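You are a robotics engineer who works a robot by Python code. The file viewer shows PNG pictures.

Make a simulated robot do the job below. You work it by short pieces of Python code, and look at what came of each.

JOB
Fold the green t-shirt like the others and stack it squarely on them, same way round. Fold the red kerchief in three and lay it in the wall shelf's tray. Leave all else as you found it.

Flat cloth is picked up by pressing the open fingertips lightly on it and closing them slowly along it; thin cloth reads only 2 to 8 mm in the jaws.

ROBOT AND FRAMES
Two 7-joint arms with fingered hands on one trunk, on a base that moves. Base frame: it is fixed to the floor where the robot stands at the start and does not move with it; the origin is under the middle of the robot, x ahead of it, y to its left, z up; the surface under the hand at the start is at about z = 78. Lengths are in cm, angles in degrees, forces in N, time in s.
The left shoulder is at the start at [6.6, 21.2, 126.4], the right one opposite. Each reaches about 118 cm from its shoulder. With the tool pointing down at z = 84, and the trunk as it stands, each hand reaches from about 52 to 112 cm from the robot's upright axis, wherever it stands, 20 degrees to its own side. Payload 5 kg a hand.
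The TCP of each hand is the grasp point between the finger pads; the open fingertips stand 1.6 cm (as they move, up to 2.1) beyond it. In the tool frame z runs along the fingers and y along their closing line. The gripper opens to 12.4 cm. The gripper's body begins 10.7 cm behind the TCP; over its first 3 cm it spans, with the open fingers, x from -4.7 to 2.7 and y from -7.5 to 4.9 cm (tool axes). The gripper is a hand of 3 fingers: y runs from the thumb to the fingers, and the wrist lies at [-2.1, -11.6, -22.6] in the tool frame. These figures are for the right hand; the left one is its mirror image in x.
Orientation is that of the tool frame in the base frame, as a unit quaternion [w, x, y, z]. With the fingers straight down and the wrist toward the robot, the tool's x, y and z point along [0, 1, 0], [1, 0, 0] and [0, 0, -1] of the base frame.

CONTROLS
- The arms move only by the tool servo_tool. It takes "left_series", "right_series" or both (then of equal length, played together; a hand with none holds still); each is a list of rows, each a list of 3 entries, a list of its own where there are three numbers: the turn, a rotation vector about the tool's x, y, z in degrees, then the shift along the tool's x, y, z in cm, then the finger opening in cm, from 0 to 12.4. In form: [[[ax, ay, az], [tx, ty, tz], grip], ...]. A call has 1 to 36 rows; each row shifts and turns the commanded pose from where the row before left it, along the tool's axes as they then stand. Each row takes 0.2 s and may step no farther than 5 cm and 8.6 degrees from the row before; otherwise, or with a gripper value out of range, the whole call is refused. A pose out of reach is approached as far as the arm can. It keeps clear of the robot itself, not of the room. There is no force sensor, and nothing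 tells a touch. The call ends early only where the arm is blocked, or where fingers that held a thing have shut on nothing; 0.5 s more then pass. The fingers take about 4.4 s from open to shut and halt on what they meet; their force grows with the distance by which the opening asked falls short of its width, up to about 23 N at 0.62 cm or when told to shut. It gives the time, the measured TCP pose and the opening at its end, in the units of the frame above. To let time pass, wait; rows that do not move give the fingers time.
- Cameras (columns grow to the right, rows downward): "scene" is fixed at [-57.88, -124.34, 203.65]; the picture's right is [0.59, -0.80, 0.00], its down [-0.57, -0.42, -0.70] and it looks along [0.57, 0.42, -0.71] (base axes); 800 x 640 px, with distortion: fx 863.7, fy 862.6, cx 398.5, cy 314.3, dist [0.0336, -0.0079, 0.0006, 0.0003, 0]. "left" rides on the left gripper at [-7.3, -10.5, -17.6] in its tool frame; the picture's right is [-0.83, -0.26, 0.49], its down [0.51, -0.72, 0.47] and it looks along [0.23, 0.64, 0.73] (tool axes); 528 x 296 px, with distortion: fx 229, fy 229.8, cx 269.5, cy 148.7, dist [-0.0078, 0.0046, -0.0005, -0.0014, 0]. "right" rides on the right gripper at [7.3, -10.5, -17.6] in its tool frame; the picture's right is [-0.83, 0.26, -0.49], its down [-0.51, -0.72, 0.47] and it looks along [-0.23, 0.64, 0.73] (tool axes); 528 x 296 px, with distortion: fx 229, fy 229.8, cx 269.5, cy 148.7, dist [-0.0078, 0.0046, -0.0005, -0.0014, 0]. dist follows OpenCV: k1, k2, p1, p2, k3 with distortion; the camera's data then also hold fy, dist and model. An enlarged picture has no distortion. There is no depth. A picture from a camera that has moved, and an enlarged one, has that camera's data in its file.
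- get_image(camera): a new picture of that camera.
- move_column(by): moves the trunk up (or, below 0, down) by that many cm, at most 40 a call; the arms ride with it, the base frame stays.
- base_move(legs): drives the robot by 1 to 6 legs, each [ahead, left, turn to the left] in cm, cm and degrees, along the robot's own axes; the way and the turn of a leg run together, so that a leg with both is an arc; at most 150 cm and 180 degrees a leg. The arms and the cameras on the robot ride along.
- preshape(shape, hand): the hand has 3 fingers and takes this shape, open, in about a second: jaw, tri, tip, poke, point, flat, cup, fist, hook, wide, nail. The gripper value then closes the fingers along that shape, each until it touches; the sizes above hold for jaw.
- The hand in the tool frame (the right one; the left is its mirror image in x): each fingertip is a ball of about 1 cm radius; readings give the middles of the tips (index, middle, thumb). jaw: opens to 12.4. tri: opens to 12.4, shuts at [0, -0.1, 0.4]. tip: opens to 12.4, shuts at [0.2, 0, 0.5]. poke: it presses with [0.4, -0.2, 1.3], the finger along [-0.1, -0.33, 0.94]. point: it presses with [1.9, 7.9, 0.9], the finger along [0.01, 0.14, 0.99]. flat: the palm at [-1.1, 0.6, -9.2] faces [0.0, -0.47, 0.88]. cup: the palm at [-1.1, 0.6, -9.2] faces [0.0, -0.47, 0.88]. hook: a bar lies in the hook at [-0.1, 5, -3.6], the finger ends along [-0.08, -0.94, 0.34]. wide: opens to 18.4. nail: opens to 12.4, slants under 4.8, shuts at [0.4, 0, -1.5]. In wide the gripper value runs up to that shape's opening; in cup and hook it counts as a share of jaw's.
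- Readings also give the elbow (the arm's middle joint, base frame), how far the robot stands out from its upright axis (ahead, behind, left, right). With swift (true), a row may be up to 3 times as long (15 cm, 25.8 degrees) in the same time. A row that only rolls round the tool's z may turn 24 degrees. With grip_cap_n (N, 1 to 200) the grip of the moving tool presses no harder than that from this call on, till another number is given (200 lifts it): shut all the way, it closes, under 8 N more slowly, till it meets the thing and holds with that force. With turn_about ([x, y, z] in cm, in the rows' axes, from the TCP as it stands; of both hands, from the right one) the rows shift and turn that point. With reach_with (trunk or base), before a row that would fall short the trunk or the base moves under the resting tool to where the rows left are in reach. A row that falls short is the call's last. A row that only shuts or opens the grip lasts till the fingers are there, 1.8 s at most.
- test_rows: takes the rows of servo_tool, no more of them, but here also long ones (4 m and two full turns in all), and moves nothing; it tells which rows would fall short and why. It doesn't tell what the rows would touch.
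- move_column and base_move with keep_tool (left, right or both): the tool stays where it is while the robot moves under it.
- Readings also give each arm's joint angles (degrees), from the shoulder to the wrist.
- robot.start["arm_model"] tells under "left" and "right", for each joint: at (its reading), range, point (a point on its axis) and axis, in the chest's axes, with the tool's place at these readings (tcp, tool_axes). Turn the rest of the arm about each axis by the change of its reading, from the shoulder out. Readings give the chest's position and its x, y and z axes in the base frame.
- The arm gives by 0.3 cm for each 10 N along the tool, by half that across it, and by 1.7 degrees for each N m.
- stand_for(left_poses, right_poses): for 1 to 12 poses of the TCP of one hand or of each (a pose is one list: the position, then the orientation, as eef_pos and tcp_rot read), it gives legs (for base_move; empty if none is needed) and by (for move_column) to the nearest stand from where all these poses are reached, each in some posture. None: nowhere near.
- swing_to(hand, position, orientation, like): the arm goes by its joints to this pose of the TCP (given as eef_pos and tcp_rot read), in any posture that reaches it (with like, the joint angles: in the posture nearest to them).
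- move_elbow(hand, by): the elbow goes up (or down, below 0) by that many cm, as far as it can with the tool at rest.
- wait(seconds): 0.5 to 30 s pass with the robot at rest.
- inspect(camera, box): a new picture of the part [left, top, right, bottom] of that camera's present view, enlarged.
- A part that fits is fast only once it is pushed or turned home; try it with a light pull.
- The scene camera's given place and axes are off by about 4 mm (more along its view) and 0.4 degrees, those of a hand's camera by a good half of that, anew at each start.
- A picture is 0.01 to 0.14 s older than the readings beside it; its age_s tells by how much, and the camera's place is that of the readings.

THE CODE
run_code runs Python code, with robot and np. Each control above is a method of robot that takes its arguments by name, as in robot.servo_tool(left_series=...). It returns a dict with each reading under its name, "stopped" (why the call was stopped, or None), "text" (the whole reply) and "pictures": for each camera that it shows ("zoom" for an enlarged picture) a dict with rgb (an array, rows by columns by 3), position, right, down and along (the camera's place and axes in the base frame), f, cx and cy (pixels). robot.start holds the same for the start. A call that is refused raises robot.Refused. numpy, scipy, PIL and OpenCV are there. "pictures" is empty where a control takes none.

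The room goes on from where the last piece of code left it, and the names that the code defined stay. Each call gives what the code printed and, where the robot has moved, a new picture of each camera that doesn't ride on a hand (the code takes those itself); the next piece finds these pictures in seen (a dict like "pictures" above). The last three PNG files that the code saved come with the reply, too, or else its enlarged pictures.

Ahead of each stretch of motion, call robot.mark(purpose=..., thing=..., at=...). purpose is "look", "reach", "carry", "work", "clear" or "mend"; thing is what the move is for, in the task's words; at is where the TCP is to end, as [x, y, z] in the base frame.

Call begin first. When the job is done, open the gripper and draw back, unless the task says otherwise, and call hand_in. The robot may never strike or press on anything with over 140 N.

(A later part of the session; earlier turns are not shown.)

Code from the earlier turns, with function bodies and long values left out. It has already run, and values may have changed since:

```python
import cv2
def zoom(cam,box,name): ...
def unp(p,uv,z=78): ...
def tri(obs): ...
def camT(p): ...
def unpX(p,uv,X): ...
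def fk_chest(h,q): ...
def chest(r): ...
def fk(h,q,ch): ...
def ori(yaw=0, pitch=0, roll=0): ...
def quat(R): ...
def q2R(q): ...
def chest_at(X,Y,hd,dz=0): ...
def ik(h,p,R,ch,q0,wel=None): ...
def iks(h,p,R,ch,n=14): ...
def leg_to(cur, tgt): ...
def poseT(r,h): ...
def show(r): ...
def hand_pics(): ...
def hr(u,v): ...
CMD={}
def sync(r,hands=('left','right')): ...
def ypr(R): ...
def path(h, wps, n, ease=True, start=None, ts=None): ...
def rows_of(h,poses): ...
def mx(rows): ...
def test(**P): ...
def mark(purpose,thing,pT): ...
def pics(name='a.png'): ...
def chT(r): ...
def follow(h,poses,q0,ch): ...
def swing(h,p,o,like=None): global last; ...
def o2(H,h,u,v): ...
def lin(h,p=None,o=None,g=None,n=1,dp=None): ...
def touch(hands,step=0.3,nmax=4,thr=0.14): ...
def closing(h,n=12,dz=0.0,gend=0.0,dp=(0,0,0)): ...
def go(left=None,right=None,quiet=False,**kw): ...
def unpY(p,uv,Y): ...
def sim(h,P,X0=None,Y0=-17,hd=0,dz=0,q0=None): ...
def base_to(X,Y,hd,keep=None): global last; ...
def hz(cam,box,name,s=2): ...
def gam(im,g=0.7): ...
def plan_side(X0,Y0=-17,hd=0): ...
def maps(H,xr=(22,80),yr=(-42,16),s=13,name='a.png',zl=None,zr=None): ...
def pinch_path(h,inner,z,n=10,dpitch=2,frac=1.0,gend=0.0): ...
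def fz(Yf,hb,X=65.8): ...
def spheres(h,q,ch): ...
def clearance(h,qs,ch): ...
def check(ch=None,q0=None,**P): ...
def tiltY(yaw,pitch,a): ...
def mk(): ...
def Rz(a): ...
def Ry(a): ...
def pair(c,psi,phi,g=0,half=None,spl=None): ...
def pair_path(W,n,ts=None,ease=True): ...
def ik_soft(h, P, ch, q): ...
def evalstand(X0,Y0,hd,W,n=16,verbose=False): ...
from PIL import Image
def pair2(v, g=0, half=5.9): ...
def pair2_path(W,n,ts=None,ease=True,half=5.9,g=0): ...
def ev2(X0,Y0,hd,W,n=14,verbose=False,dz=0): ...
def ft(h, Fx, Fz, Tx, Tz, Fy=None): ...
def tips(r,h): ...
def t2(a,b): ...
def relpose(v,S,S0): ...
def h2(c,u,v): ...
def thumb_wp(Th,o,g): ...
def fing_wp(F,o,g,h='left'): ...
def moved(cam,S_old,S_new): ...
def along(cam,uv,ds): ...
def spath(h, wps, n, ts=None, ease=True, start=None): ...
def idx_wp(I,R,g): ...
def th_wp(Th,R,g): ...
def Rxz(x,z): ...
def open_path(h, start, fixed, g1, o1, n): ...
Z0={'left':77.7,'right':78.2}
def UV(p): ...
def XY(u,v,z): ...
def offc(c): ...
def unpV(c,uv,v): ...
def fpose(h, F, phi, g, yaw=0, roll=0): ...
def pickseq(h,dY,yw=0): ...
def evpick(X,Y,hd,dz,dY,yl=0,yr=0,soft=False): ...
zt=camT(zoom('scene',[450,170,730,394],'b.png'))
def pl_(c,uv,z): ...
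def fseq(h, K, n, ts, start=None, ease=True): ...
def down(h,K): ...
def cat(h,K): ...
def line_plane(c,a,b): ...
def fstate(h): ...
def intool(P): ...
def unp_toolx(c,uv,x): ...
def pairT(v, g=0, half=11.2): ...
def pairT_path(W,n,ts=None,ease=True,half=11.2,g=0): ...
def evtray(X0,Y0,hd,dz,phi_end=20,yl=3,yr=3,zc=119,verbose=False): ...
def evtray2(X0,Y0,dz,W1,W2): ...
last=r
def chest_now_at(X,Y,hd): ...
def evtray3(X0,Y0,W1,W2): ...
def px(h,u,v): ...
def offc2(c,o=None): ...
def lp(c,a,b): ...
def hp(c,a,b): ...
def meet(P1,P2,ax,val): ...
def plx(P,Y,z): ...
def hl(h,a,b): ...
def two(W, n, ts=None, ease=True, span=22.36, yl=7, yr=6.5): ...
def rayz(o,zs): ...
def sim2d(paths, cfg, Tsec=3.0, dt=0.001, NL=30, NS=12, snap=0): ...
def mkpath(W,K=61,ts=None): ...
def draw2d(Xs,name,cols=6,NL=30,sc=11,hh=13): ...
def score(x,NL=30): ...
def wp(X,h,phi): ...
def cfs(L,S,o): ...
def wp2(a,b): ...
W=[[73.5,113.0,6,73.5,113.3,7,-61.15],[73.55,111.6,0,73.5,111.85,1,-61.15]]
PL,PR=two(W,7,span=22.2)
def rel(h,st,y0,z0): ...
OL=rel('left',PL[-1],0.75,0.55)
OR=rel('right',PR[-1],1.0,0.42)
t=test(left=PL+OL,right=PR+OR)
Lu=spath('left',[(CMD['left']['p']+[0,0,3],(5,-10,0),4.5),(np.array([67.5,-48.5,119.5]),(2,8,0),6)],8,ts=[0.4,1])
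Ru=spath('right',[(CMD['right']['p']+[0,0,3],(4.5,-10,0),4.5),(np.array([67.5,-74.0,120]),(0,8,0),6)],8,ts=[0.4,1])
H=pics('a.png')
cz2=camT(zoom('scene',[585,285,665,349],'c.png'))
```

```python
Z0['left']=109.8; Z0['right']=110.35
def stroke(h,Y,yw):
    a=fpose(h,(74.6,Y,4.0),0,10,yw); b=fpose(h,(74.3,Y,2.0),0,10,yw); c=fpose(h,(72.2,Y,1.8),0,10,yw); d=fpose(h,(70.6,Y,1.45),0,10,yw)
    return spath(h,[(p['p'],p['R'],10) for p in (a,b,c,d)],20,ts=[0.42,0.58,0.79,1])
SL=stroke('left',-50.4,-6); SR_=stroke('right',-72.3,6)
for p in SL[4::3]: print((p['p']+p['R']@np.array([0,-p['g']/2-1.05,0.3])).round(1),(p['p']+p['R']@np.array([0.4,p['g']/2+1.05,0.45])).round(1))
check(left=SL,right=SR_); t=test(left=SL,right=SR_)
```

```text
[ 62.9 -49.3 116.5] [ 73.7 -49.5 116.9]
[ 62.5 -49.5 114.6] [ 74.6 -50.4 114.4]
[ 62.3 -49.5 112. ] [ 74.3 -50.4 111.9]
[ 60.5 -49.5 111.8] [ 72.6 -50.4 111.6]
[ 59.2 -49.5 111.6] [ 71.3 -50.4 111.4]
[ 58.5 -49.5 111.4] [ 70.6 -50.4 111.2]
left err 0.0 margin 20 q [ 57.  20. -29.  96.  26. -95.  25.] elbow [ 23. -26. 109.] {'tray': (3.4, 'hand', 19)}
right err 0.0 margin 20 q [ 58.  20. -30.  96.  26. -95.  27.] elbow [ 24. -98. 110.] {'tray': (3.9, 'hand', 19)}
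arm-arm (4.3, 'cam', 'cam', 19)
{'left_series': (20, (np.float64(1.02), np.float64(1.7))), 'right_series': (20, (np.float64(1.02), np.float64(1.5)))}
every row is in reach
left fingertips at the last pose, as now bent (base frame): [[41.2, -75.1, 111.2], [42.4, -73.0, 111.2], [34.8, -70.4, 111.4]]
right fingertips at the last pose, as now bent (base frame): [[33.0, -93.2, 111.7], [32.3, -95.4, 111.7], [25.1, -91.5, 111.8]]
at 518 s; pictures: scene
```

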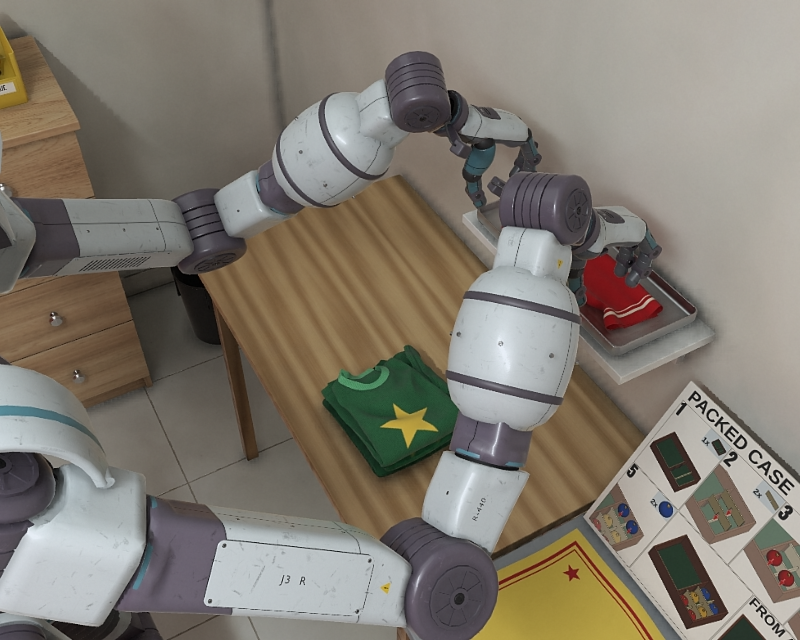

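```python
mark('work','red kerchief',SR_[15]['p'])
r=go(left=SL[:16],right=SR_[:16])
print(tips(last,'left').round(2),tips(last,'right').round(2))
H=pics('a.png')
maps(H,xr=(62,88),yr=(-84,-38),s=13,name='c.png',zl=110.4,zr=110.8)
```

```text
t 521.3 stopped None
left T [ 65.71 -50.24 111.88] ypr [-5.8  0.2  0.1] grip 9.95 elbow [ 23. -27. 110.] q [57.6, 19.3, -29.5, 94.2, 25.9, -93.6, 24.6]
right T [ 65.63 -72.54 112.44] ypr [ 6.2  0.1 -0.1] grip 10.14 elbow [ 24. -97. 110.] q [58.3, 19.0, -30.2, 94.2, 26.1, -94.2, 25.6]
base T [-14.1 -62.4] 0.5 chest z 137.7
 err left [ 0.13 -0.08 -0.08] 0.33 grip 9.95 tips [[-0.84, 5.92, 0.47], [1.58, 5.96, 0.44], [0.01, -6.08, 0.41]]
 err right [ 0.06 -0.   -0.07] 0.26 grip 10.14 tips [[0.85, 5.89, 0.52], [-1.61, 5.85, 0.47], [-0.01, -6.09, 0.41]]
EXTRA ["left joints allow a turn about the tool's z of: [180.0, -50.0]", "right joints allow a turn about the tool's z of: [50.0, -190.0]"]
[[ 71.51 -51.67 111.43]
 [ 71.8  -49.27 111.47]
 [ 59.66 -49.62 111.45]] [[ 71.4  -71.05 111.93]
 [ 71.63 -73.5  111.98]
 [ 59.58 -73.21 112.02]]
at 521 s; pictures: scene, a.png, c.png
```

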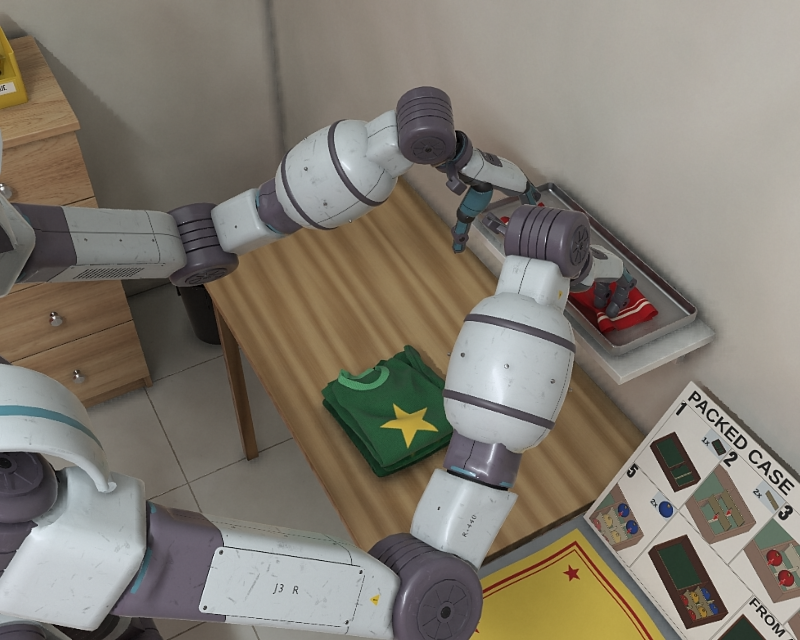

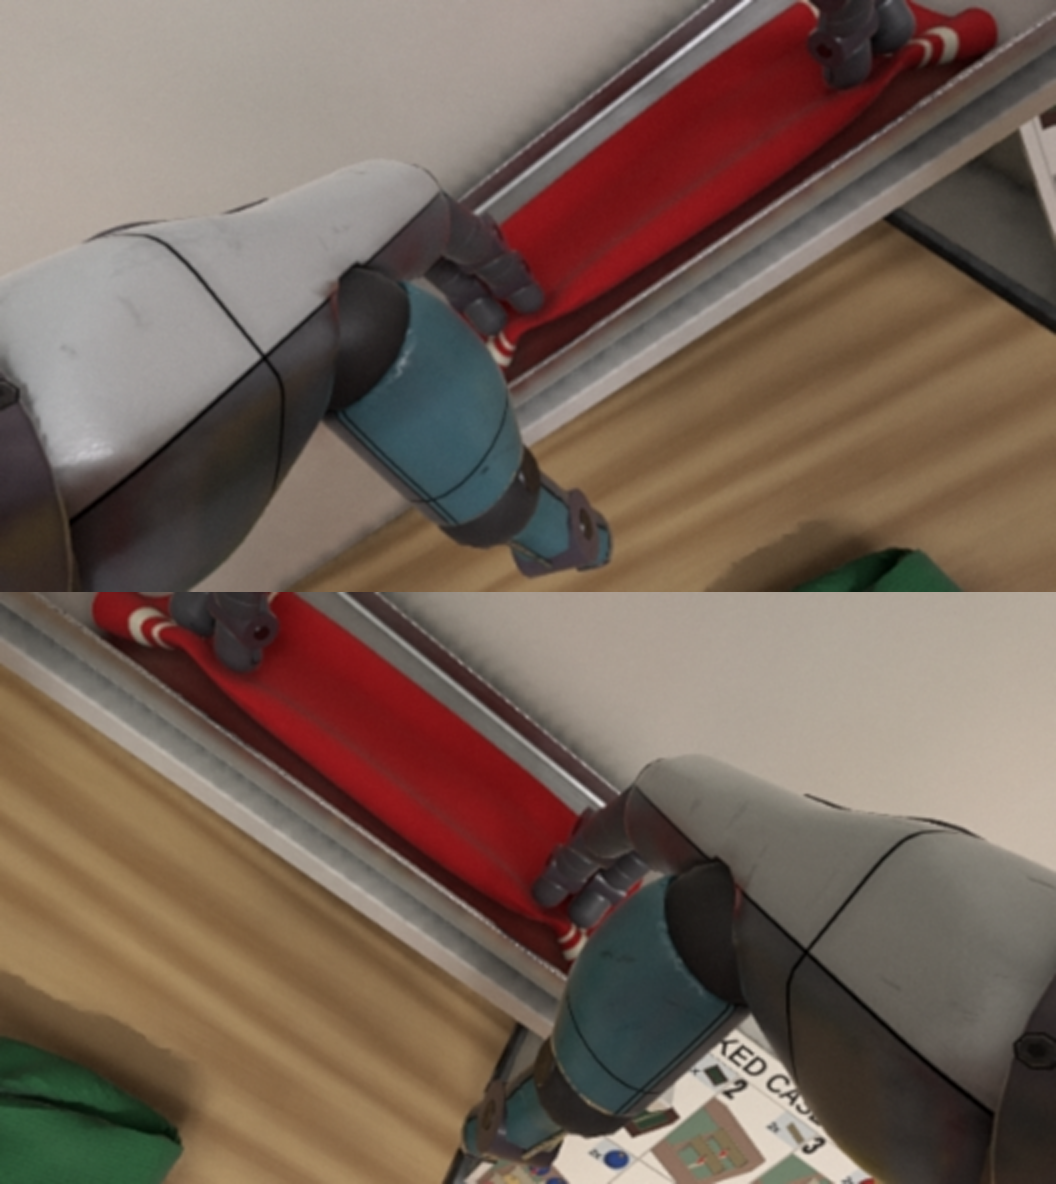

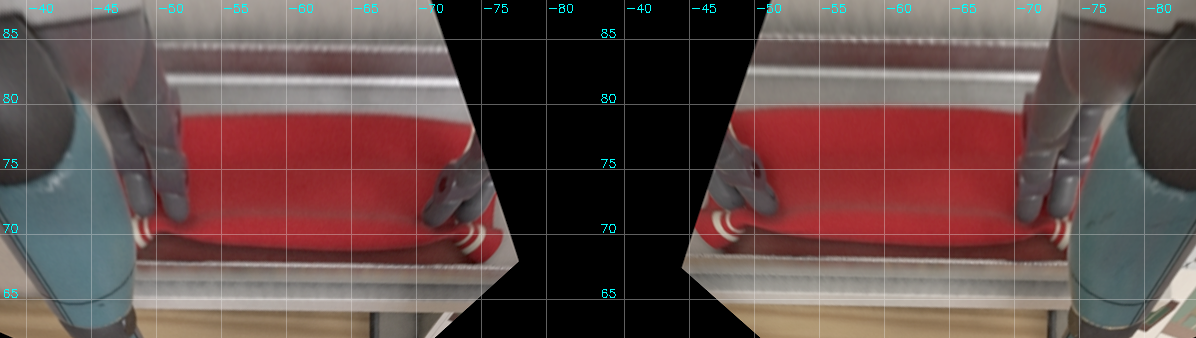

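```python
def pat(h,Y,yw):
    K=[(71.3,Y,3.0),(70.4,Y,2.7),(70.0,Y,1.4)]
    P=[fpose(h,k,0,10,yw) for k in K]
    a=spath(h,[(p['p'],p['R'],10) for p in P],10,ts=[0.35,0.6,1]); a+=[dict(a[-1])]
    up=fpose(h,(70.0,Y,5.0),2,10,yw); end=fpose(h,(68.5,Y+(1.5 if h=='left' else -1.5),10.5),10,10,yw*0.5)
    return a+spath(h,[(up['p'],up['R'],10),(end['p'],end['R'],10)],7,ts=[0.45,1],start=a[-1])
PL=pat('left',-50.4,-6); PR=pat('right',-72.3,6)
check(left=PL,right=PR); t=test(left=PL,right=PR)
if 'every row is in reach' in t['text']:
    mark('work','red kerchief',PR[10]['p'])
    r=go(left=PL[:11],right=PR[:11])
    mark('clear','red kerchief',PR[-1]['p'])
    r=go(left=PL[11:],right=PR[11:])
H=pics('a.png')
maps(H,xr=(62,88),yr=(-84,-38),s=13,name='c.png',zl=110.4,zr=110.8)
cz=camT(zoom('scene',[480,160,730,374],'b.png'))
```

```text
left err 0.0 margin 19 q [ 57.  22. -27. 107.  23. -96.  29.] elbow [ 23. -24. 110.] {'tray': (3.4, 'hand', 10)}
right err 0.0 margin 18 q [ 58.  22. -28. 106.  22. -97.  30.] elbow [ 23. -99. 111.] {'tray': (3.9, 'hand', 10)}
arm-arm (4.3, 'cam', 'cam', 11)
{'left_series': (18, (np.float64(1.57), np.float64(2.68))), 'right_series': (18, (np.float64(1.57), np.float64(2.68)))}
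every row is in reach
left fingertips at the last pose, as now bent (base frame): [[41.6, -74.0, 120.2], [42.8, -71.8, 120.2], [31.5, -67.8, 118.2]]
right fingertips at the last pose, as now bent (base frame): [[32.4, -94.3, 120.7], [31.5, -96.6, 120.7], [21.1, -90.8, 118.8]]
t 524.0 stopped None
left T [ 64.04 -50.24 111.58] ypr [-5.8  0.2  0.1] grip 9.97 elbow [ 23. -26. 109.] q [56.1, 20.0, -29.3, 97.0, 25.8, -94.8, 25.5]
right T [ 64.01 -72.58 112.18] ypr [6.2 0.3 0.1] grip 10.14 elbow [ 23. -98. 110.] q [57.1, 20.1, -30.6, 97.2, 26.4, -95.0, 26.9]
base T [-14.1 -62.4] 0.5 chest z 137.71
 err left [ 0.1  -0.07 -0.07] 0.33 grip 9.97 tips [[-0.84, 5.92, 0.47], [1.68, 6.05, 0.54], [0.01, -6.08, 0.41]]
 err right [ 0.07 -0.05 -0.02] 0.36 grip 10.14 tips [[0.85, 5.89, 0.52], [-1.57, 6.06, 0.47], [-0.01, -6.09, 0.41]]
EXTRA ["left joints allow a turn about the tool's z of: [190.0, -50.0]", "right joints allow a turn about the tool's z of: [40.0, -190.0]"]
t 525.9 stopped None
left T [ 62.53 -49.06 119.59] ypr [-3.  10.   0.1] grip 9.98 elbow [ 23. -25. 110.] q [56.9, 21.8, -27.0, 106.4, 22.4, -96.0, 28.9]
right T [ 62.53 -73.77 120.17] ypr [3.  9.9 0. ] grip 10.16 elbow [ 23. -99. 111.] q [58.2, 21.8, -28.5, 106.3, 22.6, -96.7, 30.7]
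base T [-14.1 -62.4] 0.5 chest z 137.7
 err left [ 0.08 -0.08 -0.1 ] 0.1 grip 9.98 tips [[-0.84, 5.92, 0.47], [1.55, 5.98, 0.51], [0.01, -6.08, 0.41]]
 err right [ 0.07 -0.05 -0.07] 0.12 grip 10.16 tips [[0.85, 5.89, 0.52], [-1.57, 6.06, 0.47], [-0.01, -6.09, 0.41]]
EXTRA ["left joints allow a turn about the tool's z of: [210.0, -40.0]", "right joints allow a turn about the tool's z of: [40.0, -210.0]"]
at 526 s; pictures: scene, a.png, c.png, b.png
```

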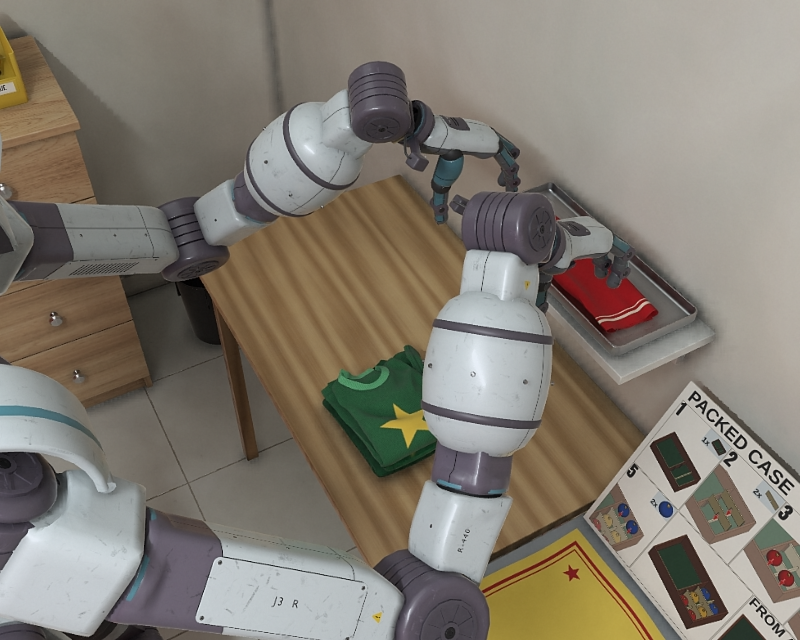

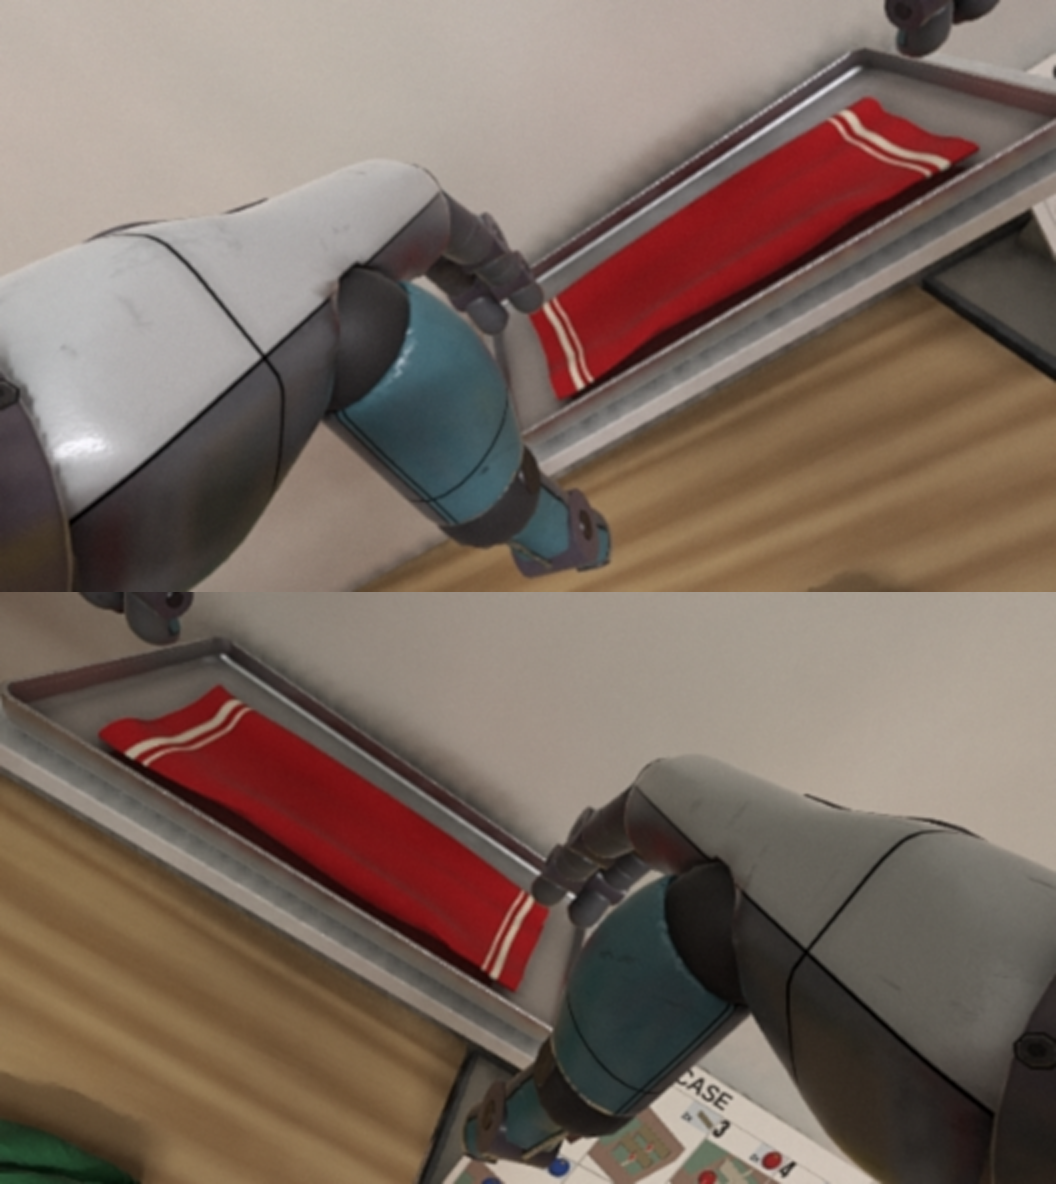

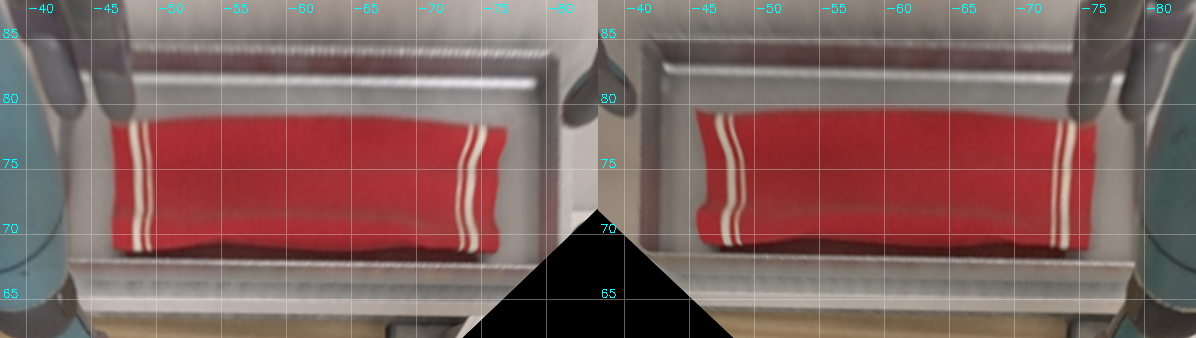

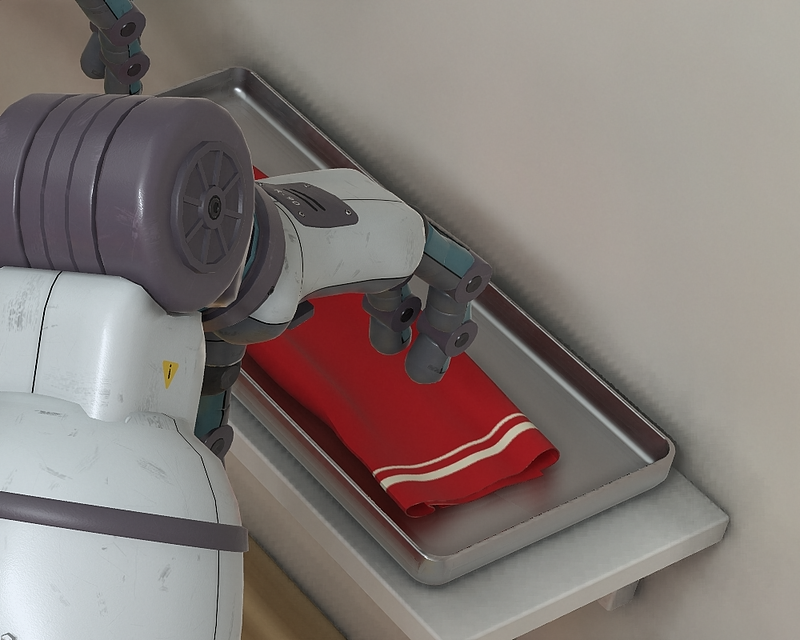

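```python
PL=spath('left',[(np.array([42,-42.5,114]),(-3,32,0),12)],12)
PR=spath('right',[(np.array([42,-81.5,114.5]),(3,32,0),12)],12)
check(left=PL,right=PR); t=test(left=PL,right=PR)
if 'every row is in reach' in t['text']:
    mark('clear','red kerchief',PR[-1]['p'])
    r=go(left=PL,right=PR)
H=pics('a.png')
zk=camT(zoom('scene',[450,170,730,394],'b.png'))
zs=camT(zoom('scene',[300,330,500,490],'c.png'))
```

```text
left err 0.1 margin 0 q [ 20.  39. -17. 144.   7. -77.  39.] elbow [ -3. -12. 101.] {}
right err 0.4 margin 0 q [ 21.  40. -18. 144.   7. -78.  41.] elbow [  -1. -113.  102.] {}
arm-arm (6.4, 'cam', 'cam', 0)
{'left_series': (12, (np.float64(2.41), np.float64(2.4))), 'right_series': (12, (np.float64(2.46), np.float64(2.4)))}
right hand would fall short: row 12 (row 12: joint 4 at its end (1 is at the shoulder); short by 0.5 cm and 0.0 degrees; the last pose is in reach with the trunk moved by -40.0 cm; with reach_with the robot looks for a place from which the rows are in reach)
left fingertips at the last pose, as now bent (base frame): [[25.1, -59.4, 116.6], [26.3, -57.3, 116.7], [16.5, -53.9, 110.4]]
right fingertips at the last pose, as now bent (base frame): [[10.0, -92.7, 117.2], [9.2, -95.1, 117.2], [0.1, -89.9, 110.9]]
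at 526 s; pictures: scene, a.png, b.png, c.png
```

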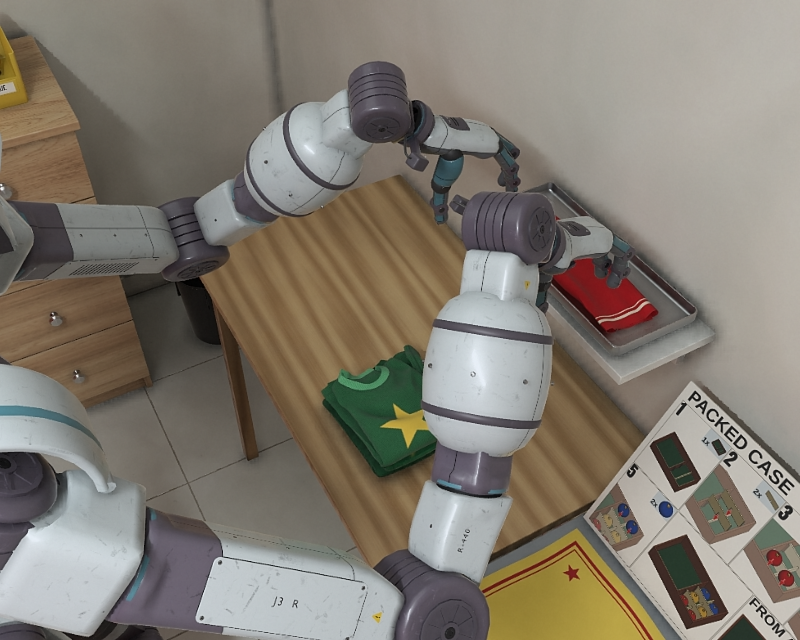

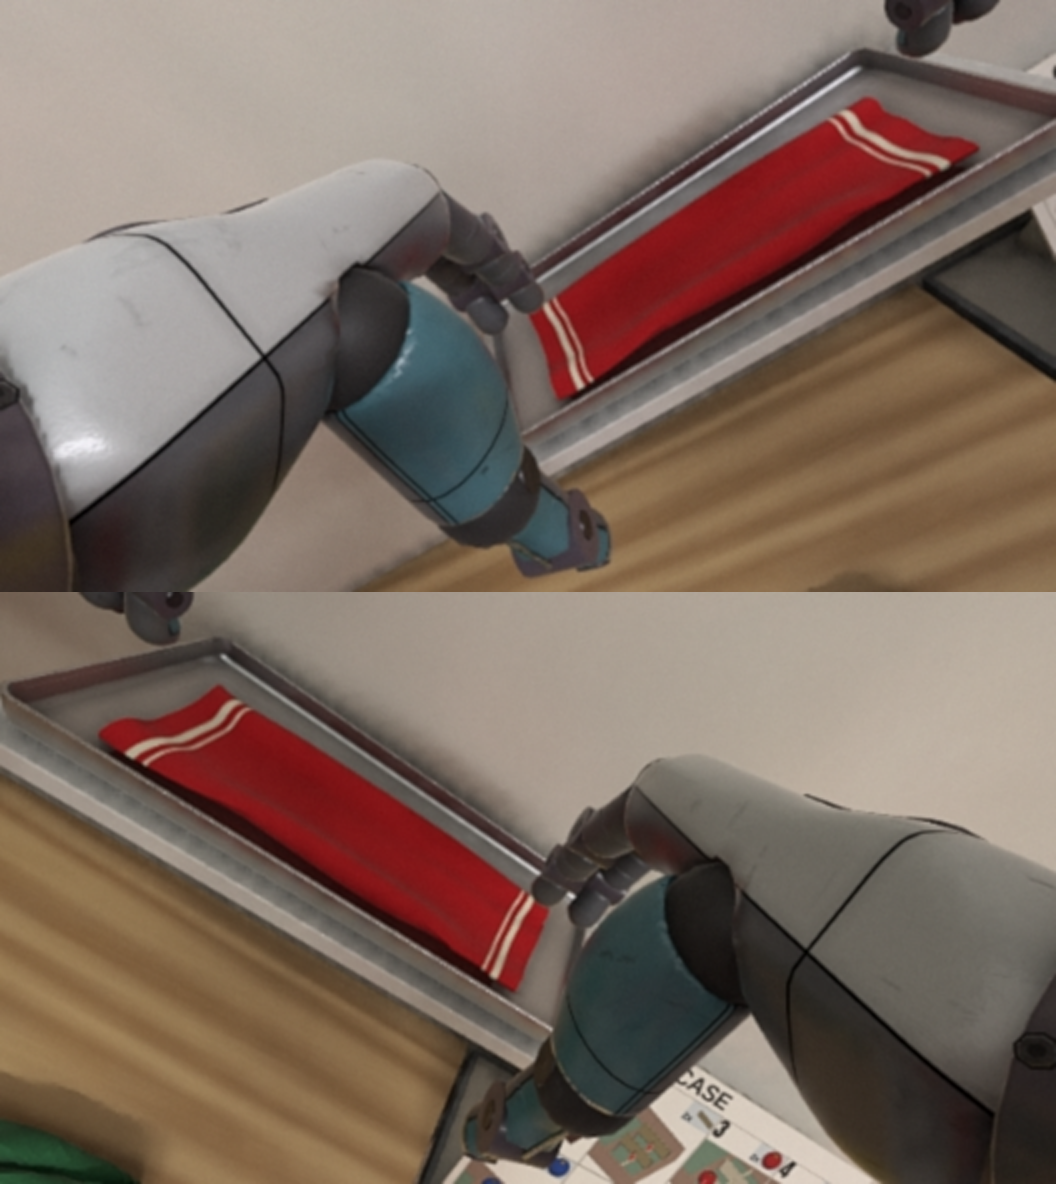

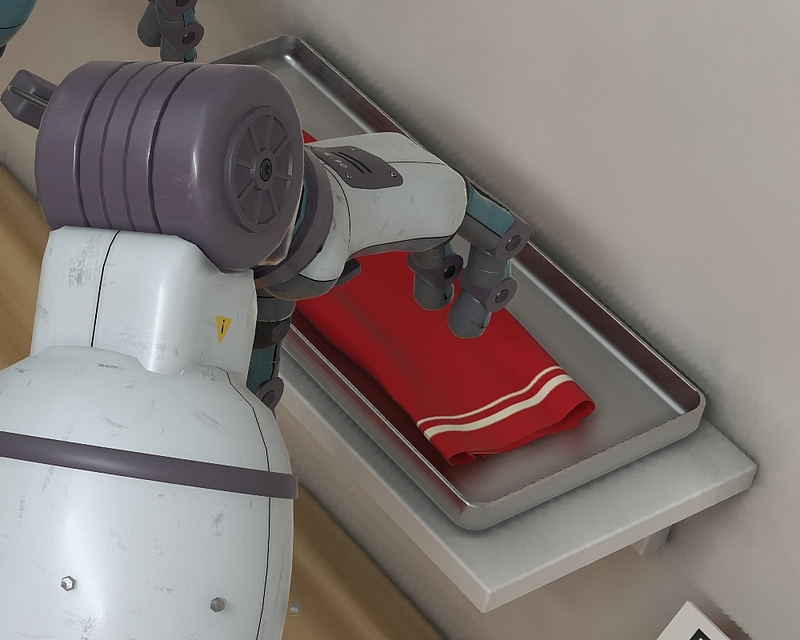

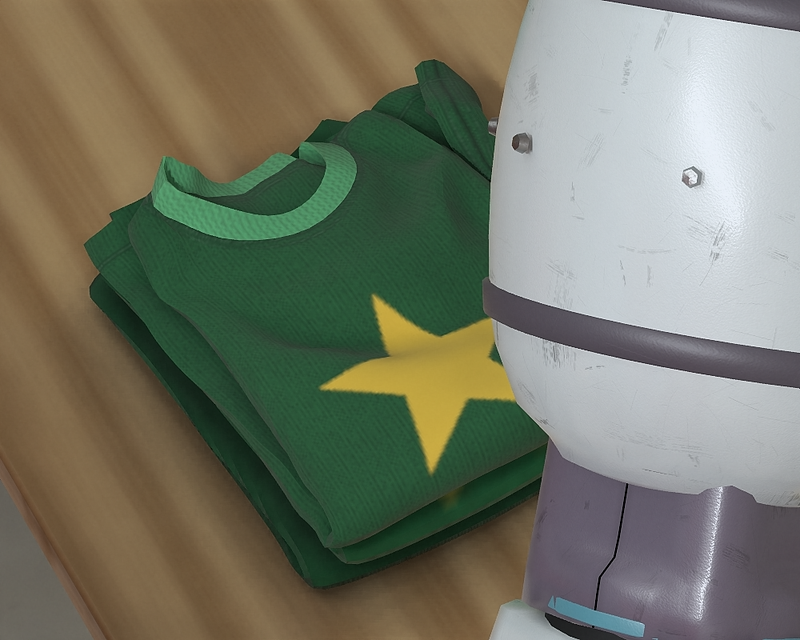

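```python
PL=spath('left',[(np.array([49,-45,112]),(-3,28,0),12)],10)
PR=spath('right',[(np.array([49,-78,112.5]),(3,28,0),12)],10)
check(left=PL,right=PR); t=test(left=PL,right=PR)
if 'every row is in reach' in t['text']:
    mark('clear','red kerchief',PR[-1]['p'])
    r=go(left=PL,right=PR)
H=pics('a.png')
zk=camT(zoom('scene',[450,170,730,394],'b.png'))
# the tray before and after, same box
d=np.abs(zk['rgb'].astype(int)-zt['rgb'].astype(int)).sum(2)
Image.fromarray(np.hstack([cv2.addWeighted(zk['rgb'],.5,zt['rgb'],.5,0)])).save('c.png')
```

```text
left err 0.0 margin 11 q [ 29.  34. -23. 133.   8. -78.  37.] elbow [  4. -15. 101.] {}
right err 0.0 margin 10 q [ 31.  35. -25. 134.   7. -80.  39.] elbow [   5. -109.  101.] {}
arm-arm (6.2, 'cam', 'cam', 0)
{'left_series': (10, (np.float64(2.08), np.float64(2.34))), 'right_series': (10, (np.float64(2.09), np.float64(2.34)))}
every row is in reach
left fingertips at the last pose, as now bent (base frame): [[30.6, -64.6, 114.3], [31.8, -62.5, 114.3], [21.6, -58.9, 108.7]]
right fingertips at the last pose, as now bent (base frame): [[18.0, -92.5, 114.8], [17.1, -94.8, 114.9], [7.7, -89.5, 109.3]]
t 529.1 stopped None
left T [ 49.03 -45.08 111.95] ypr [-3.1 28.1 -0.1] grip 11.84 elbow [  4. -15. 101.] q [28.5, 33.9, -22.5, 133.3, 8.2, -77.9, 36.8]
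right T [ 49.02 -78.03 112.48] ypr [ 3.  27.9  0. ] grip 11.84 elbow [   5. -109.  101.] q [30.5, 34.4, -24.9, 133.7, 7.4, -79.8, 39.0]
base T [-14.1 -62.4] 0.5 chest z 137.72
 err left [ 0.03 -0.08 -0.05] 0.21 grip 11.84 tips [[-0.77, 6.82, 0.47], [1.58, 6.91, 0.49], [0.05, -7.12, 0.32]]
 err right [ 0.02 -0.03 -0.02] 0.1 grip 11.84 tips [[0.96, 6.7, 0.47], [-1.55, 6.96, 0.49], [-0.06, -7.05, 0.3]]
EXTRA ["left joints allow a turn about the tool's z of: [280.0, -110.0]", "right joints allow a turn about the tool's z of: [100.0, -270.0]"]
at 529 s; pictures: scene, a.png, b.png, c.png
```

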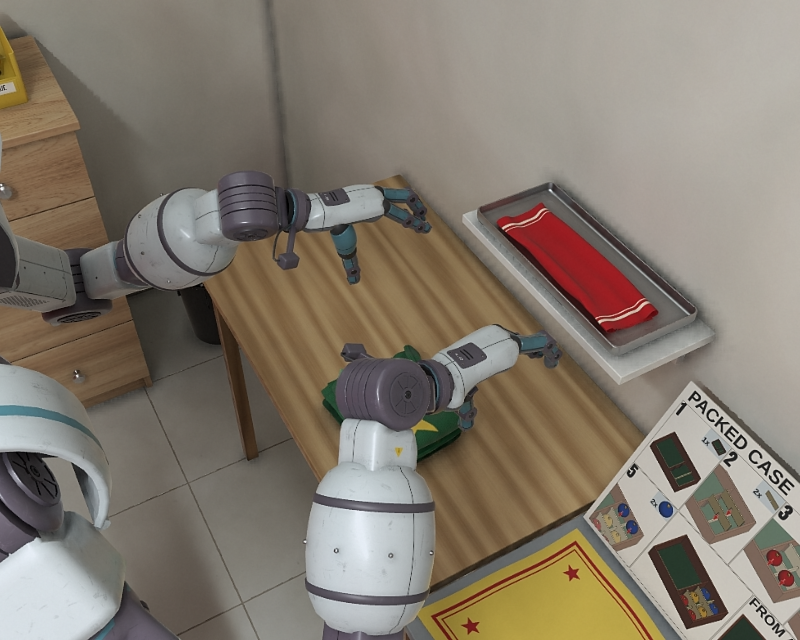

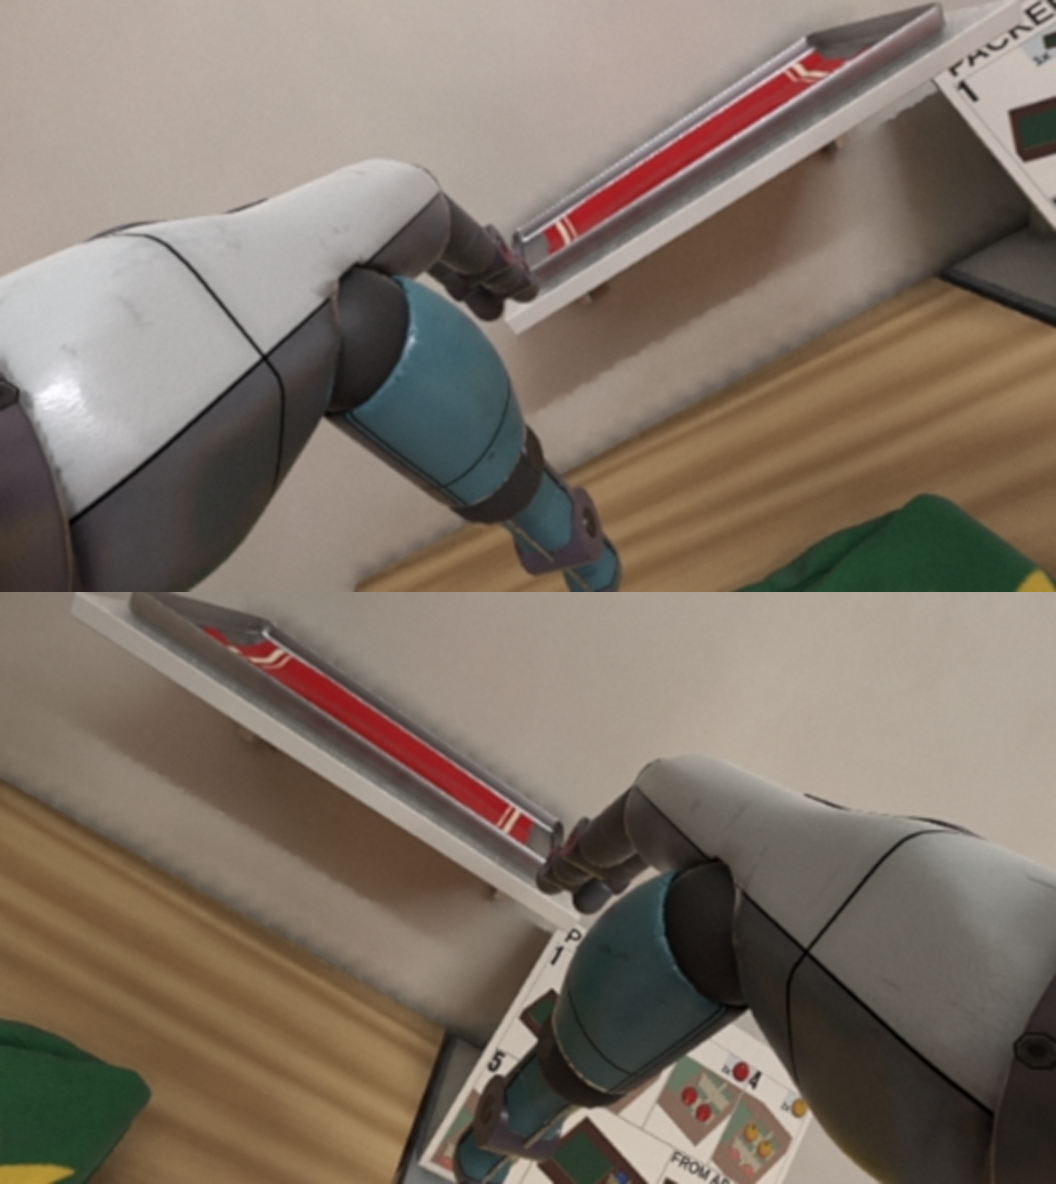

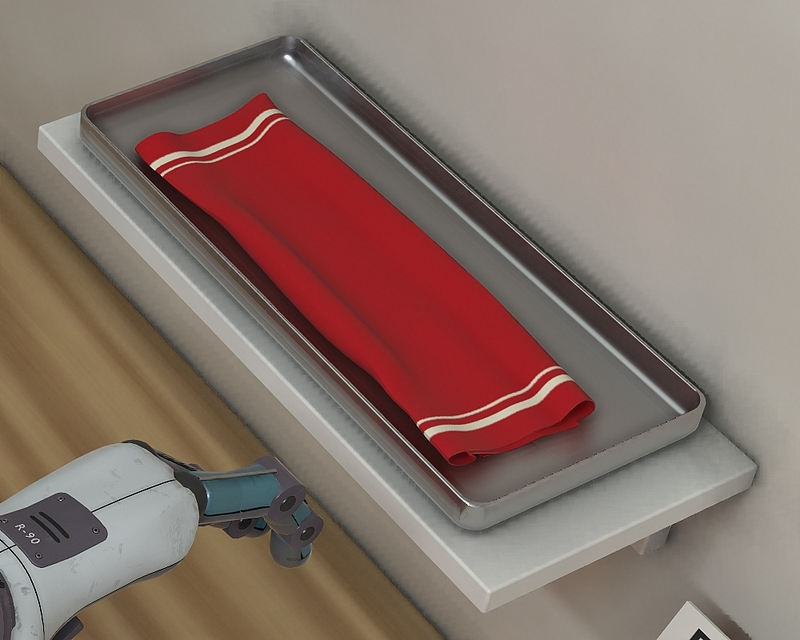

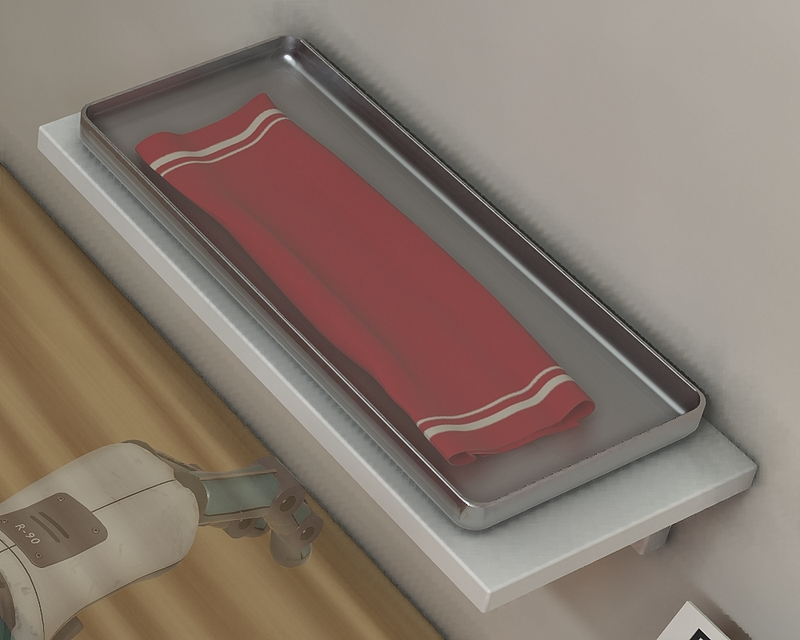

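```python
a=robot.start['pictures']['scene']['rgb']; b=robot.get_image(camera='scene')['pictures']['scene']['rgb']
Image.fromarray(np.hstack([a,b])).save('a.png')
k=offc2(zk); Pk=np.array([unp(k,uv,110.8) for uv in [(135,150),(265,94),(594,405),(452,464)]]); print(Pk.round(1),np.linalg.norm(Pk-np.roll(Pk,-1,0),axis=1).round(1))
```

```text
[[ 68.6 -46.5 110.8]
 [ 78.5 -45.9 110.8]
 [ 78.  -76.1 110.8]
 [ 68.7 -75.8 110.8]] [ 9.9 30.2  9.3 29.3]
at 529 s; pictures: a.png
```

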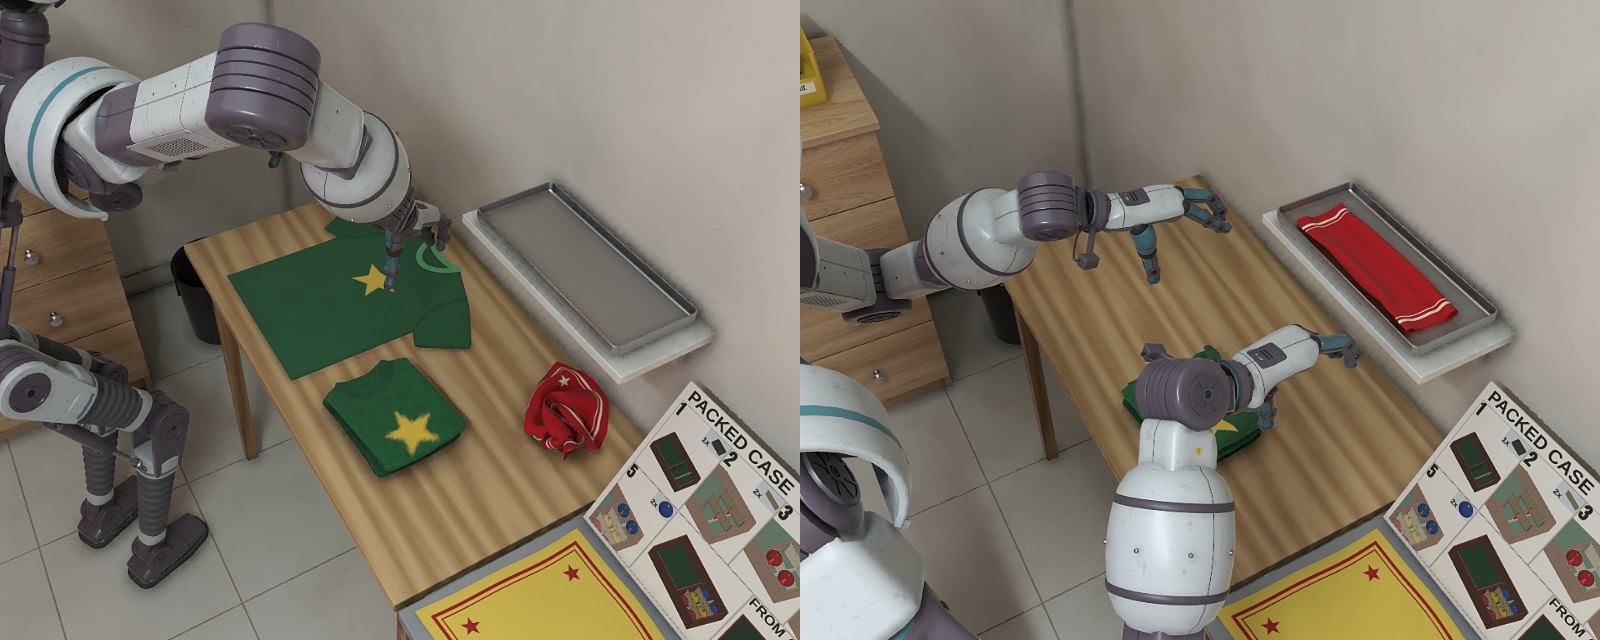

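Request:
hand_in()

```text
Handed in.
```

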